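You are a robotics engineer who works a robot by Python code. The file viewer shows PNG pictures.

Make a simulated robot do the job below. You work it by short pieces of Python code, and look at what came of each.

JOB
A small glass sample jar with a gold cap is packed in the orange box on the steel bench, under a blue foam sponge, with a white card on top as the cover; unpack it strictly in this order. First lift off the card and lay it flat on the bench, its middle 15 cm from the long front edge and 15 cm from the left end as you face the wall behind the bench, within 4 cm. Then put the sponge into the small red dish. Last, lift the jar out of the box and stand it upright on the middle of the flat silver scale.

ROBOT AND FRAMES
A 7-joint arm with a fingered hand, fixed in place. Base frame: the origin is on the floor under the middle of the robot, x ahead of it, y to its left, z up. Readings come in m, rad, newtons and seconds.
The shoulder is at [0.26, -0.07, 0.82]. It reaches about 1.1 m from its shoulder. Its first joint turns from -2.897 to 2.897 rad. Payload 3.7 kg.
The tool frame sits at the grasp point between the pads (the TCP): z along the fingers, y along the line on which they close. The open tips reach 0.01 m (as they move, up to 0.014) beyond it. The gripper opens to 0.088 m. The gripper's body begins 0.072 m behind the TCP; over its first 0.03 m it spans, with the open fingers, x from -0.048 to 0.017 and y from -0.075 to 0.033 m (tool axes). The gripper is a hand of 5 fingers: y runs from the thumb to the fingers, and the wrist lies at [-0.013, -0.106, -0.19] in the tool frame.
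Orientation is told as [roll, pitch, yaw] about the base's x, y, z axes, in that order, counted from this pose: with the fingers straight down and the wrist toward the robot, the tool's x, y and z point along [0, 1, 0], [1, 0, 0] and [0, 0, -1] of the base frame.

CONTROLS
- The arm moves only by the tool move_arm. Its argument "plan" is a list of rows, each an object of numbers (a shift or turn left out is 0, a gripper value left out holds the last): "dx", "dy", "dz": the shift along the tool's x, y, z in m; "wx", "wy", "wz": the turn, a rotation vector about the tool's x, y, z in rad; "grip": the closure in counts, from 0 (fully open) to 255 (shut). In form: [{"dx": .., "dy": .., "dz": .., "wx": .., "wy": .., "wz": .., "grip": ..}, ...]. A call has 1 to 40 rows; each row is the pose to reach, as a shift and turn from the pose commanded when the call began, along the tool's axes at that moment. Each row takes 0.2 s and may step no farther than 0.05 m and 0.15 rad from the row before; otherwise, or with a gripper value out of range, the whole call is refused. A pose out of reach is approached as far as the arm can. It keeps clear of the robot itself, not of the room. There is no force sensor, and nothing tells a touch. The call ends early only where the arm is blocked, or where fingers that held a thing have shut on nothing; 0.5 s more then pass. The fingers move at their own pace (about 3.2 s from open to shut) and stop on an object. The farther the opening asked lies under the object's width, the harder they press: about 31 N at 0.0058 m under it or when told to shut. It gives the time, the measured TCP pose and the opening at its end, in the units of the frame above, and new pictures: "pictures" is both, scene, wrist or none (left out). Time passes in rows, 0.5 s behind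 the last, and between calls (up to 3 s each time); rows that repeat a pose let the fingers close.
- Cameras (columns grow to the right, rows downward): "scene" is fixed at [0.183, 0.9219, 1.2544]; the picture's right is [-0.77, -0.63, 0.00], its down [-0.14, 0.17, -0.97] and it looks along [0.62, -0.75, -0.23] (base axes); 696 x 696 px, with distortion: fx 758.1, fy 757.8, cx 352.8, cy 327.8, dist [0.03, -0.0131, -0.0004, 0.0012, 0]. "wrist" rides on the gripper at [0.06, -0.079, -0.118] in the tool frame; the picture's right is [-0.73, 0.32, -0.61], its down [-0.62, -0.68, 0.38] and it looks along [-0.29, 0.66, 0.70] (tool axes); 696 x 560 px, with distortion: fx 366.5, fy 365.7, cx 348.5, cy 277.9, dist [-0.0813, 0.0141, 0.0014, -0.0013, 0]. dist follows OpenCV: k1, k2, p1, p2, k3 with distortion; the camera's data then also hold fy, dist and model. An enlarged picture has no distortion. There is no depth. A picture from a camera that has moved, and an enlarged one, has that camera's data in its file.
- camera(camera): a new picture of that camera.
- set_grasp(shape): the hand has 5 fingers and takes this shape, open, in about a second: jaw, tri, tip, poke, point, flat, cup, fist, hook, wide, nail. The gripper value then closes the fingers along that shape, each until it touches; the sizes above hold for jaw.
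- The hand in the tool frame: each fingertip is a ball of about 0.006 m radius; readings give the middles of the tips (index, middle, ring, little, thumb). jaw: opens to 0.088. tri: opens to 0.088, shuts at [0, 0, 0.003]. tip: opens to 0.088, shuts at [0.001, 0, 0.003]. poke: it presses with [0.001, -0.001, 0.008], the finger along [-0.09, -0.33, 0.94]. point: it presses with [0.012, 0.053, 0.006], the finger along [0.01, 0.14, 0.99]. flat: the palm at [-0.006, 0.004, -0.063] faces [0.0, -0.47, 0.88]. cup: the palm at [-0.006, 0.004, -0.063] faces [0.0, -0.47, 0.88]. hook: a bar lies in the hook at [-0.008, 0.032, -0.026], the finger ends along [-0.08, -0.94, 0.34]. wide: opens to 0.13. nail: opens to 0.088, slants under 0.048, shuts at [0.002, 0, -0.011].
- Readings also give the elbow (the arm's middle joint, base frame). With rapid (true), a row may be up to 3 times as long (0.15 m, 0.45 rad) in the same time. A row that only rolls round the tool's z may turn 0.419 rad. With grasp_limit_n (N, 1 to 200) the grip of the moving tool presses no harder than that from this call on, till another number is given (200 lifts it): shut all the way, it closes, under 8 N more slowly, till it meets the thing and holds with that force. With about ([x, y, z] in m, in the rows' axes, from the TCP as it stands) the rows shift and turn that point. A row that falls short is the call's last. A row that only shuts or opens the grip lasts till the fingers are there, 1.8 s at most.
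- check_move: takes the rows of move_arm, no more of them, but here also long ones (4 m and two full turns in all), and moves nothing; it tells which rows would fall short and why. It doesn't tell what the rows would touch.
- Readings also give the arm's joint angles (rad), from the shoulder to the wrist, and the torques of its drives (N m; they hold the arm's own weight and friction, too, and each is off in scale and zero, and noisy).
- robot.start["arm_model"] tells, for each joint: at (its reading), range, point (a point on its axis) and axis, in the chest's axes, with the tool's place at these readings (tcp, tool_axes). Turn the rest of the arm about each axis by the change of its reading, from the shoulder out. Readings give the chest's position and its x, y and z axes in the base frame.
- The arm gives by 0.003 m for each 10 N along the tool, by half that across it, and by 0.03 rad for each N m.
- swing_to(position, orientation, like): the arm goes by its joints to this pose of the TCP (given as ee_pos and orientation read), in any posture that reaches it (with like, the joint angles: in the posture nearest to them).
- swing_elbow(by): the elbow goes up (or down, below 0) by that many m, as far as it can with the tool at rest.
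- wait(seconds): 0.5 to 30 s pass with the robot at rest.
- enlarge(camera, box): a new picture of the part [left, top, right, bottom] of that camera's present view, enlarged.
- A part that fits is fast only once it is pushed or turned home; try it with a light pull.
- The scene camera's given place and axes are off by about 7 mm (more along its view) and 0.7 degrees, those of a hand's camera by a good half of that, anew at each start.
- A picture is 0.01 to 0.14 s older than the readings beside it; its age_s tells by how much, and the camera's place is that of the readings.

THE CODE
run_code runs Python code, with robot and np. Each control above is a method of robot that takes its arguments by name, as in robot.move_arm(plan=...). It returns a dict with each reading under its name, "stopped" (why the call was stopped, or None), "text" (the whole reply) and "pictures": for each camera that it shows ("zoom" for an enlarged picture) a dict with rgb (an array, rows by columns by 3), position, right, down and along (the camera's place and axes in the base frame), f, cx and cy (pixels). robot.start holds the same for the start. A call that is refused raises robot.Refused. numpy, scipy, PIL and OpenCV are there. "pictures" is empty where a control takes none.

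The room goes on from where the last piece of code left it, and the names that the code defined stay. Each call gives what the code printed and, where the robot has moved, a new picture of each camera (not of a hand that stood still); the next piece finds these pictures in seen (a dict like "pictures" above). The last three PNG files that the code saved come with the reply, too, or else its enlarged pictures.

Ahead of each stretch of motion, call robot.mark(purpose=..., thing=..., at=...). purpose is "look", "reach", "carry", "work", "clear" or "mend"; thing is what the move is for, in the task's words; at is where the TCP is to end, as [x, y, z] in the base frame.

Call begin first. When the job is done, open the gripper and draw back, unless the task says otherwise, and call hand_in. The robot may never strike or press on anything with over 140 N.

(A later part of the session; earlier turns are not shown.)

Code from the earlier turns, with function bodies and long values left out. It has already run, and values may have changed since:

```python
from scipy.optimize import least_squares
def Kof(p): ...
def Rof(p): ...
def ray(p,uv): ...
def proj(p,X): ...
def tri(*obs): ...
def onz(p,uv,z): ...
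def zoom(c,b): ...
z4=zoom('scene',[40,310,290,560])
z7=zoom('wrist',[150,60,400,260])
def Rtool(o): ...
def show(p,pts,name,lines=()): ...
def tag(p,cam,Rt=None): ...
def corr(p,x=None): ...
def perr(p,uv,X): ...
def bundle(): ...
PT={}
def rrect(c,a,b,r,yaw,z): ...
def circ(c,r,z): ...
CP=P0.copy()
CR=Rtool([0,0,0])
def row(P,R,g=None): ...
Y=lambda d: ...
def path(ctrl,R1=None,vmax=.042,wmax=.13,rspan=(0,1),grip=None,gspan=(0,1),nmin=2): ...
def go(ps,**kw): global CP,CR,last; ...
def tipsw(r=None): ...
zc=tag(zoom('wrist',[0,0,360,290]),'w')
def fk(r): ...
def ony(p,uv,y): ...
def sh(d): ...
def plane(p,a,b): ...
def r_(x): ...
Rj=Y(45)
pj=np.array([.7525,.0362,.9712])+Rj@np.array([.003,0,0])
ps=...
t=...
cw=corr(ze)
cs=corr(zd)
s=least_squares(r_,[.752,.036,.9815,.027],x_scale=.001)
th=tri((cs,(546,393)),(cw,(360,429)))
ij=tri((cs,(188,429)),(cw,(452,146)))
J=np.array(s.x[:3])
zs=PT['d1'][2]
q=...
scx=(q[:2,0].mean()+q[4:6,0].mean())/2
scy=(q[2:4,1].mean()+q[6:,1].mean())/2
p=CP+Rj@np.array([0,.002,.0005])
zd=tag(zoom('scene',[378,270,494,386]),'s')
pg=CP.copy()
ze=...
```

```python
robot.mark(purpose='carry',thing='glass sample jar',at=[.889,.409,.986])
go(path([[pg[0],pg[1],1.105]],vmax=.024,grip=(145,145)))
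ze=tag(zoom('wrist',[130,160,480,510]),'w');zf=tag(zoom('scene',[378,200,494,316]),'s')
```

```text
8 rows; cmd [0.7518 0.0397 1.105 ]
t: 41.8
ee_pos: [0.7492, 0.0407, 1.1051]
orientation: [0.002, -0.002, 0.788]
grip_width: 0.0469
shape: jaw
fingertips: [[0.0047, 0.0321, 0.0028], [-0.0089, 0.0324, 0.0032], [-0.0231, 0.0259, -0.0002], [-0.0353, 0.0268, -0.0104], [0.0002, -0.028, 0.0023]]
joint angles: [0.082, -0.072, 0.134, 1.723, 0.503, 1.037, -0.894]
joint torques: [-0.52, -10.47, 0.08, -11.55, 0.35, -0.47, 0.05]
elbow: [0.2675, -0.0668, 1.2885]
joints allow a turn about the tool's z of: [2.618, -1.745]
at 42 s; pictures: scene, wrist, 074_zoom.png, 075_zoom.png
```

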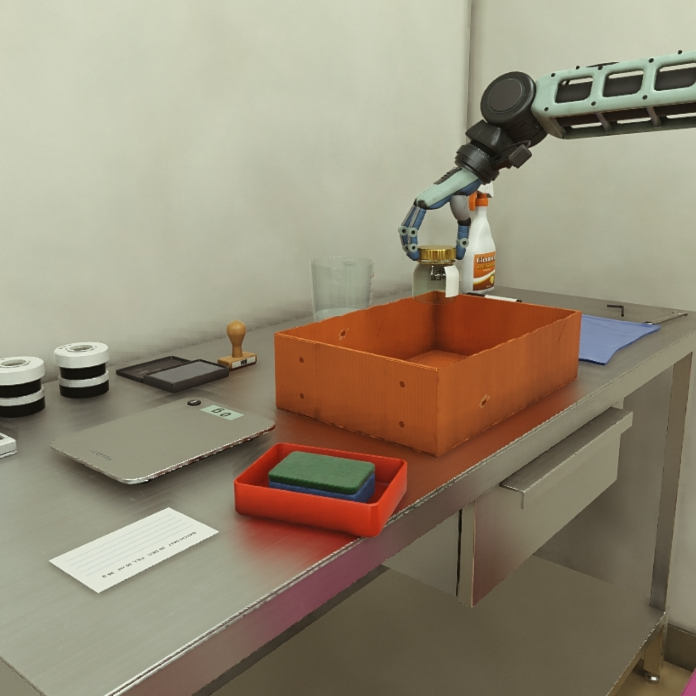

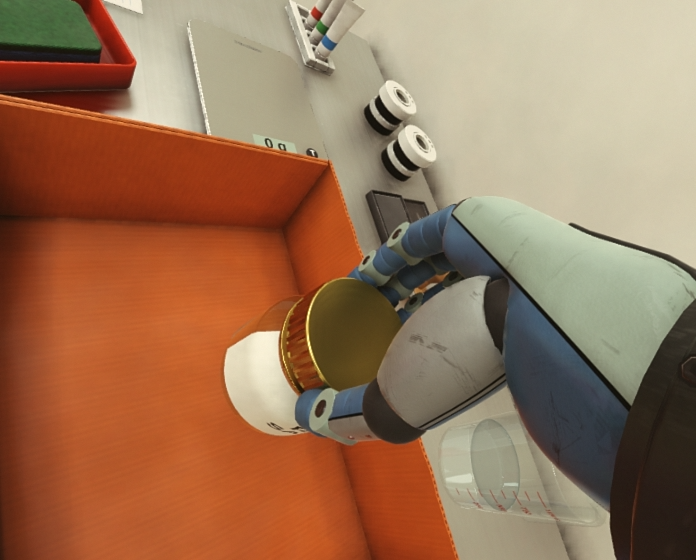

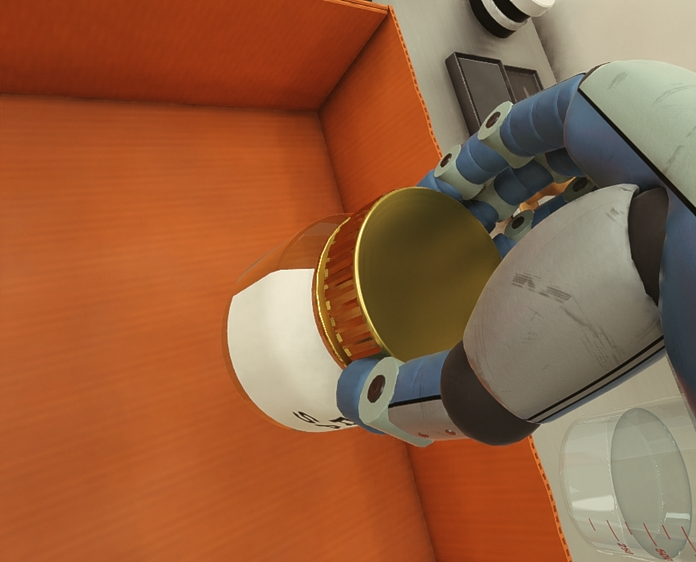

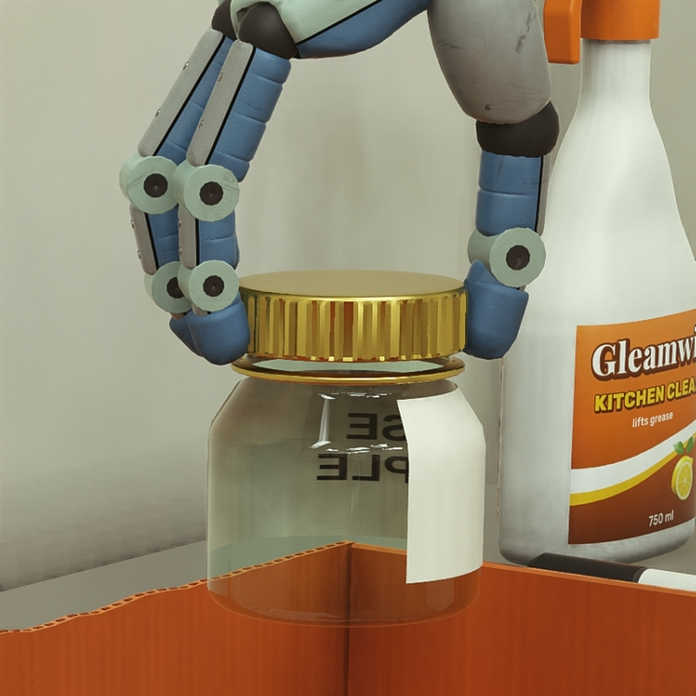

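```python
cw=corr(ze);cs=corr(zf)
pw_=[(355,262),(363,218),(390,192),(425,187),(465,206),(494,242),(361,305),(380,343)]
ps_=[(240,283),(466,283)]
def r2(x):
    r=[np.linalg.norm(onz(cw,u,x[2])[:2]-x[:2])-.0268 for u in pw_]
    return np.r_[r,(proj(cs,x[:3])[0]-[353,283])/4500*3]
s=least_squares(r2,[.753,.04,1.114],x_scale=.001);J=s.x;print('cap top',J,J-CP,np.abs(s.fun).max())
print('bottom',ony(zf,(345,600),J[1]))
off=J-CP
ptg=np.array([scx-off[0],scy-.001-off[1],1.005])
robot.mark(purpose='carry',thing='glass sample jar',at=[float(ptg[0]),float(ptg[1]),.986])
go(path([[ptg[0],ptg[1],1.13],ptg],vmax=.033))
ze=tag(zoom('wrist',[60,60,560,560]),'w');zf=tag(zoom('scene',[90,320,250,480]),'s')
```

```text
cap top [0.754  0.0406 1.1151] [0.0022 0.0009 0.0101] 0.0007672619978275515
bottom [0.754  0.0406 1.0402]
18 rows; cmd [0.889  0.4064 1.005 ]
t: 46.1
ee_pos: [0.8862, 0.4072, 1.0053]
orientation: [0.001, -0.002, 0.788]
grip_width: 0.047
shape: jaw
fingertips: [[0.005, 0.0316, 0.0042], [-0.0101, 0.0315, 0.0032], [-0.0232, 0.0249, 0.0007], [-0.0353, 0.0268, -0.0104], [-0.0019, -0.0282, 0.0026]]
joint angles: [-0.452, 0.529, 0.271, 1.169, -0.063, 0.813, -0.117]
joint torques: [-0.35, -27.81, 1.53, -11.56, 0.06, -0.67, -0.02]
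elbow: [0.4977, 0.0602, 1.2034]
joints allow a turn about the tool's z of: [1.745, -1.222]
at 46 s; pictures: scene, wrist, 078_zoom.png, 079_zoom.png
```

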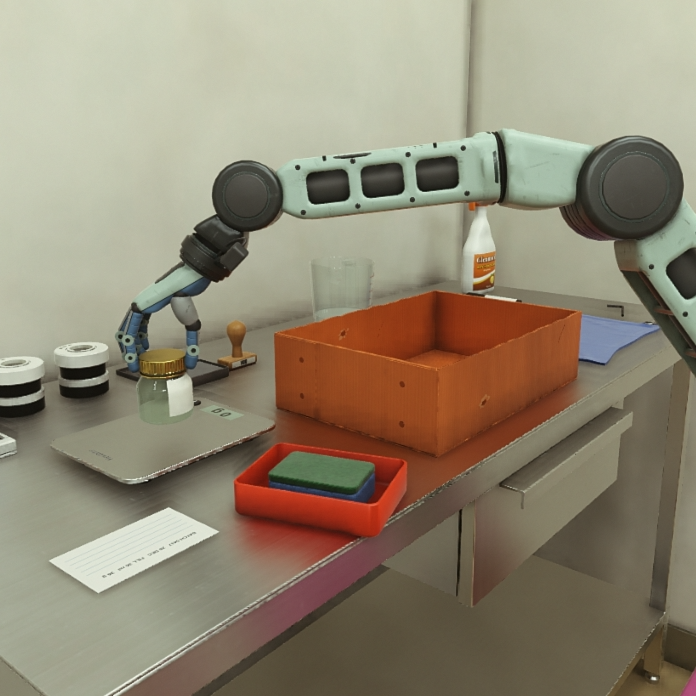

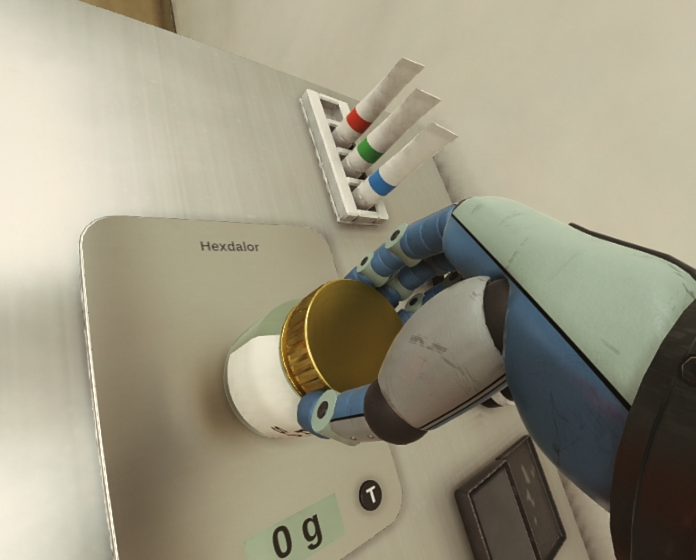

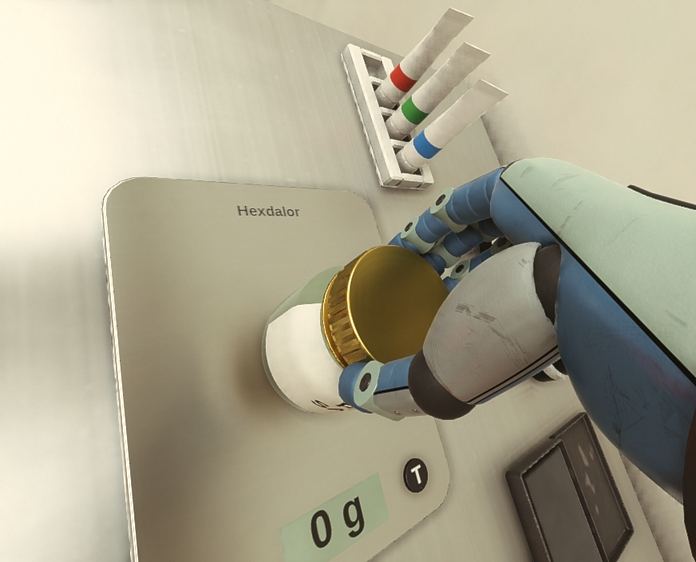

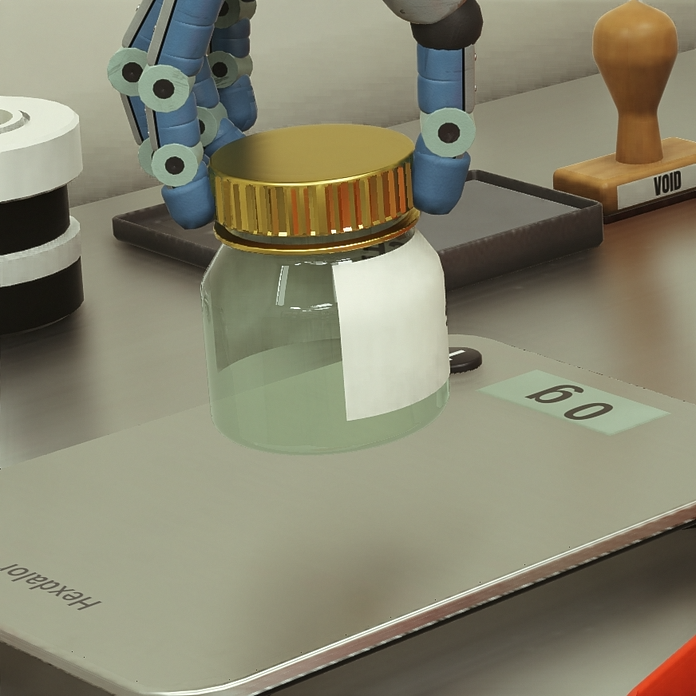

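```python
cw=corr(ze);cs=corr(zf)
print('d1',tri((cs,(479,389)),(cw,(377,473))),'d2',tri((cs,(538,370)),(cw,(389,517))),'d4',tri((cs,(610,435)),(cw,(281,527))))
pw_=[(350,295),(356,267),(374,249),(398,246),(422,258),(443,282),(355,328),(368,353)]
def r2(x):
    r=[np.linalg.norm(onz(cw,u,x[2])[:2]-x[:2])-.0268 for u in pw_]
    return np.r_[r,(proj(cs,x[:3])[0]-[312,153])/3600*3]
s=least_squares(r2,[.89,.408,1.015],x_scale=.001);J=s.x;print('cap top',J,J-CP,np.abs(s.fun).max())
print([onz(cw,u,.92) for u in [(108,230),(138,550),(150,178),(330,190),(440,430),(390,548)]])
L=[circ(J,.0272,J[2]),circ(J,.0325,J[2]-.035),circ(J,.0325,J[2]-.071),circ(J,.029,J[2]-.075),circ([scx,scy],.029,.92),rrect(np.array([scx,scy]),.168,.218,.02,0,.92)]
show(cs,[],'a.png',L);show(cw,[],'b.png',L)
```

```text
d1 (array([0.9189, 0.3351, 0.9222]), [0.0006982496751366245, 0.0006982496751365638]) d2 (array([0.9194, 0.3127, 0.9218]), [0.0011383393293902871, 0.0011383393293903088]) d4 (array([0.8629, 0.3342, 0.9204]), [0.001381121597986436, 0.0013811215979867445])
cap top [0.8913 0.4073 1.0151] [0.0023 0.0009 0.0101] 0.0020065980830415095
[array([0.8104, 0.4843, 0.92  ]), array([0.8108, 0.3527, 0.92  ]), array([0.8299, 0.514 , 0.92  ]), array([0.9404, 0.5147, 0.92  ]), array([0.9759, 0.3388, 0.92  ]), array([0.9174, 0.3   , 0.92  ])]
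at 46 s; pictures: a.png, b.png
```

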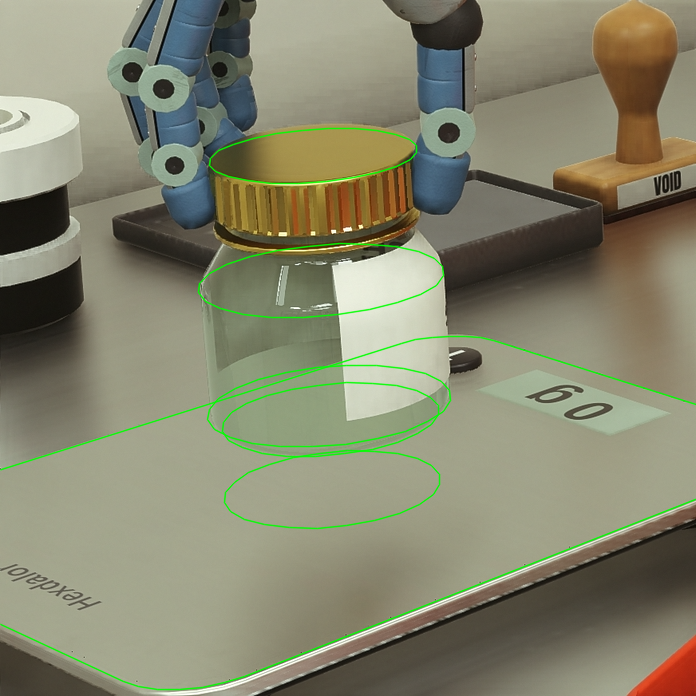

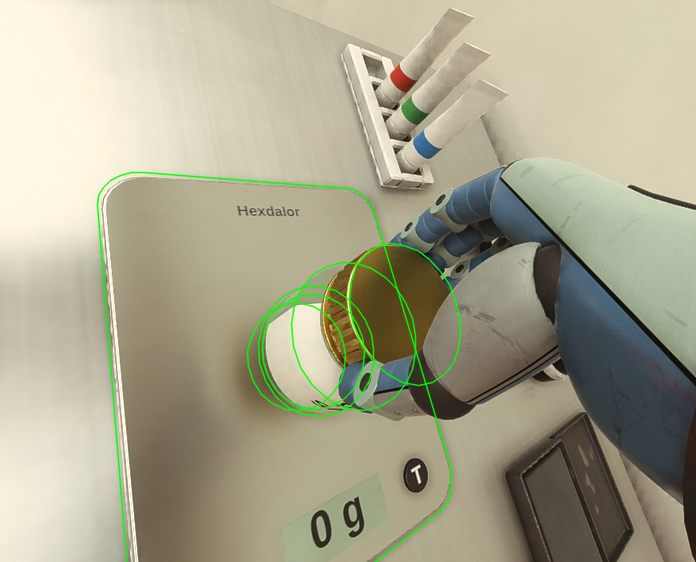

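```python
go(path([[CP[0]+.0005,CP[1]+.0005,.9848]],vmax=.007))
zf=tag(zoom('scene',[90,320,250,480]),'s')
```

```text
4 rows; cmd [0.8895 0.4069 0.9848]
t: 47.4
ee_pos: [0.8868, 0.4082, 0.987]
orientation: [0.002, -0.004, 0.788]
grip_width: 0.047
shape: jaw
fingertips: [[0.005, 0.0316, 0.0042], [-0.0101, 0.0315, 0.0032], [-0.0232, 0.0249, 0.0007], [-0.0353, 0.0268, -0.0104], [0.0006, -0.0275, 0.0035]]
joint angles: [-0.45, 0.534, 0.271, 1.211, -0.063, 0.766, -0.119]
joint torques: [-0.59, -26.0, 1.65, -10.8, 0.02, -0.44, -0.01]
elbow: [0.4979, 0.0563, 1.2022]
joints allow a turn about the tool's z of: [1.92, -1.396]
at 47 s; pictures: scene, wrist, 082_zoom.png
```

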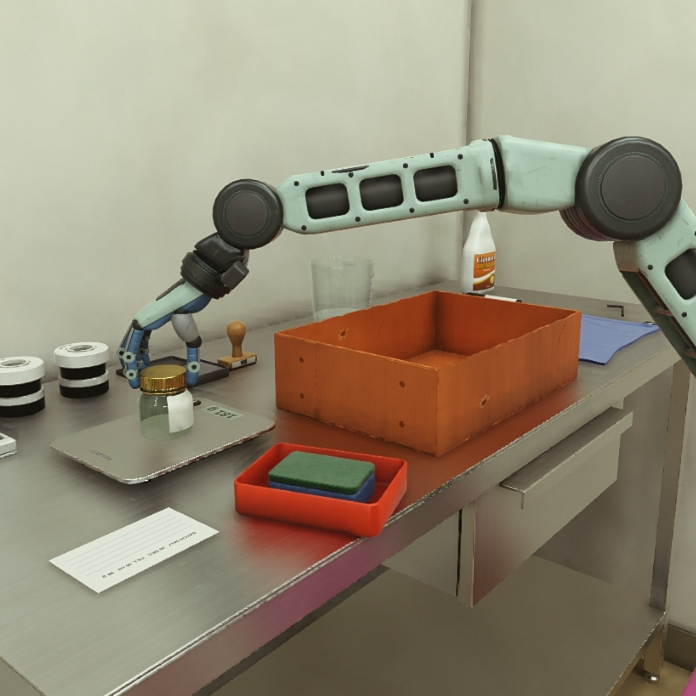

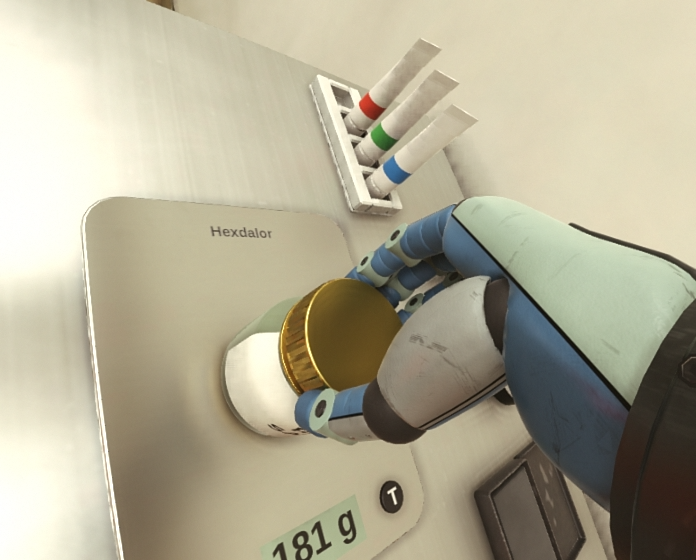

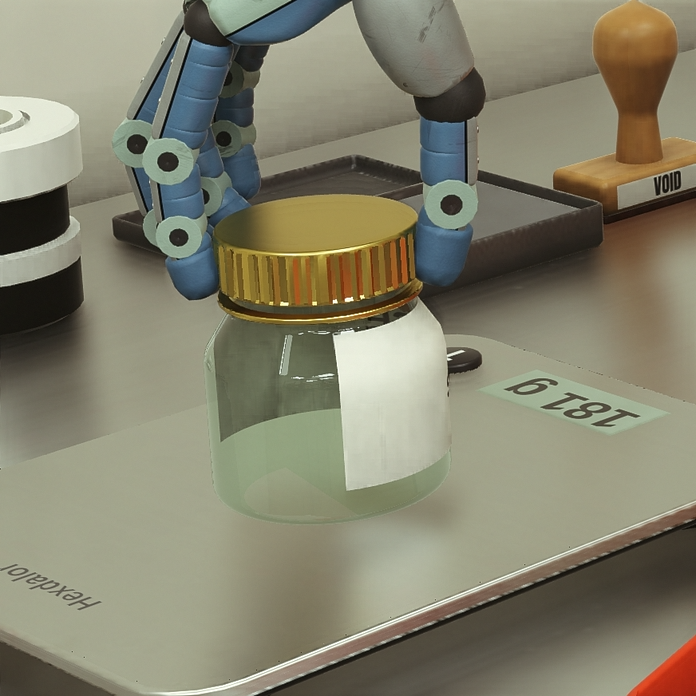

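```python
p=CP.copy()
robot.mark(purpose='clear',thing='glass sample jar',at=[.81,.34,1.14])
ps=[(p,CR,20)]+path([[p[0],p[1],1.04],[p[0],p[1],1.10],[.81,.34,1.14]],vmax=.035,grip=(0,0))
go(ps)
zf=tag(zoom('scene',[40,310,290,560]),'s');zg=tag(zoom('scene',[30,300,430,700]),'s')
print('card',np.array([onz(corr(tag(dict(robot.camera(camera='scene')['pictures']['scene']),'s')),u,.902) for u in [(50,560),(98,592),(218,532),(169,507)]]).mean(0))
show(corr(zf),[],'a.png',[circ([scx,scy],.029,.92),circ([scx,scy],.0272,.995),rrect(np.array([scx,scy]),.168,.218,.02,0,.92)]);show(zg,[],'b.png')
```

```text
10 rows; cmd [0.81 0.34 1.14]
t: 50.8
ee_pos: [0.8081, 0.3416, 1.1418]
orientation: [0.002, -0.004, 0.788]
grip_width: 0.0872
shape: jaw
fingertips: [[0.0051, 0.0482, 0.0027], [-0.0089, 0.0501, 0.0044], [-0.0242, 0.0511, -0.0007], [-0.0359, 0.0459, -0.0151], [-0.0005, -0.0508, 0.0009]]
joint angles: [-0.389, 0.298, 0.293, 1.196, 0.005, 1.016, -0.147]
joint torques: [-0.62, -20.11, 1.11, -11.02, -0.02, -0.51, 0.02]
elbow: [0.4177, 0.0048, 1.2532]
joints allow a turn about the tool's z of: [1.92, -1.396]

Traceback (most recent call last):
  File "code34", line 5, in <module>
    zf=tag(zoom('scene',[40,310,290,560]),'s');zg=tag(zoom('scene',[30,300,430,700]),'s')
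                                                      ~~~~^^^^^^^^^^^^^^^^^^^^^^^^^^
  File "code2", line 22, in zoom
    def zoom(c,b): return robot.enlarge(camera=c,box=b)['pictures']['zoom']
                          ~~~~~~~~~~~~~^^^^^^^^^^^^^^^^
Refused: 700 is not a number from 0 to 696
at 51 s; pictures: scene, wrist, 085_zoom.png
```

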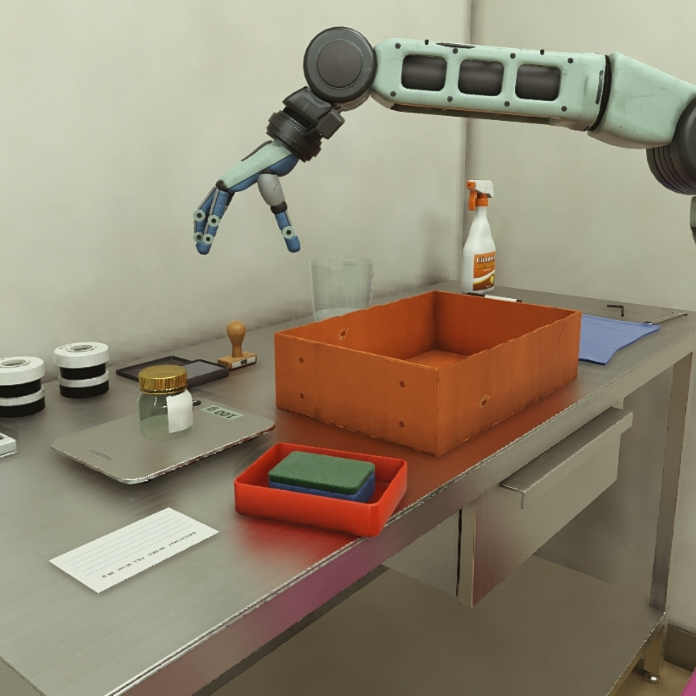

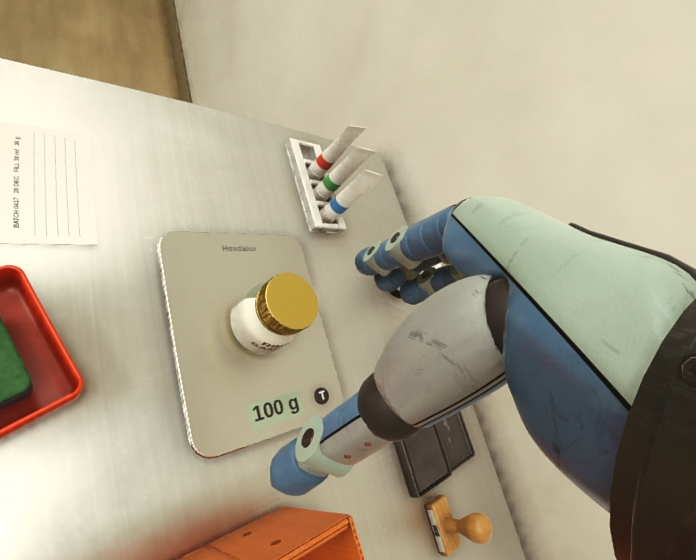

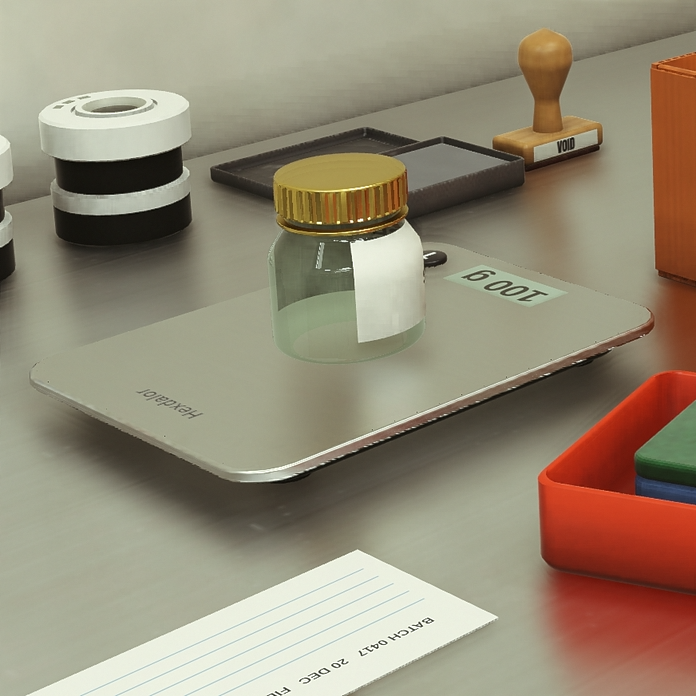

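```python
Sf=corr(tag(dict(seen['scene']),'s'));Wf=corr(tag(dict(seen['wrist']),'w'))
k=np.array([onz(Sf,u,.902) for u in [(50,560),(98,592),(218,532),(169,507)]]).mean(0)
print('card from front',k[0]-.572,'from left',.720-k[1])
print('cap top',tri((corr(zf),(341,174)),(Wf,(291,301))),'scale middle',scx,scy)
show(corr(zf),[],'a.png',[circ([scx,scy],.029,.92),circ([scx,scy],.0272,.995)])
```

```text
card from front 0.15033519961674535 from left 0.1512075578818195
cap top (array([0.8888, 0.4094, 0.9952]), [0.0002742728442249424, 0.0002742728442251262]) scale middle 0.8912017183691694 0.40826134850945195
at 51 s; pictures: a.png
```

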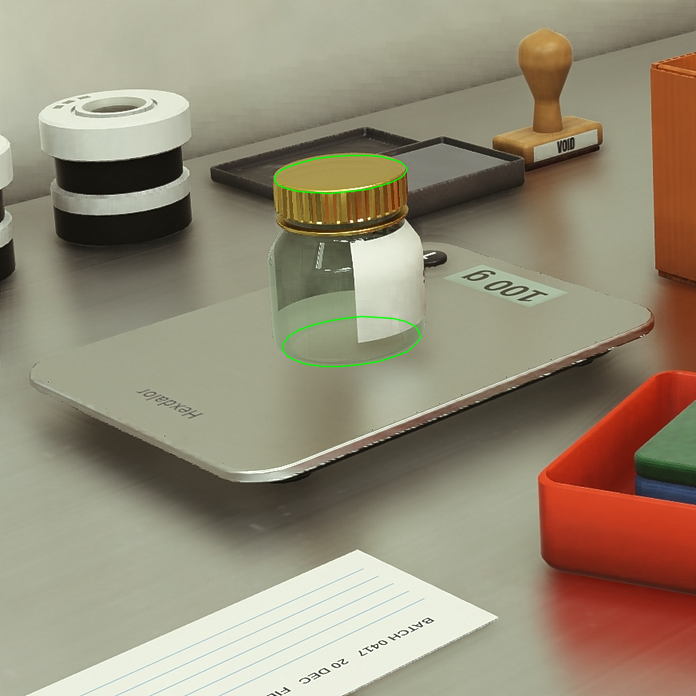

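Request:
hand_in()

```text
Handed in.
```

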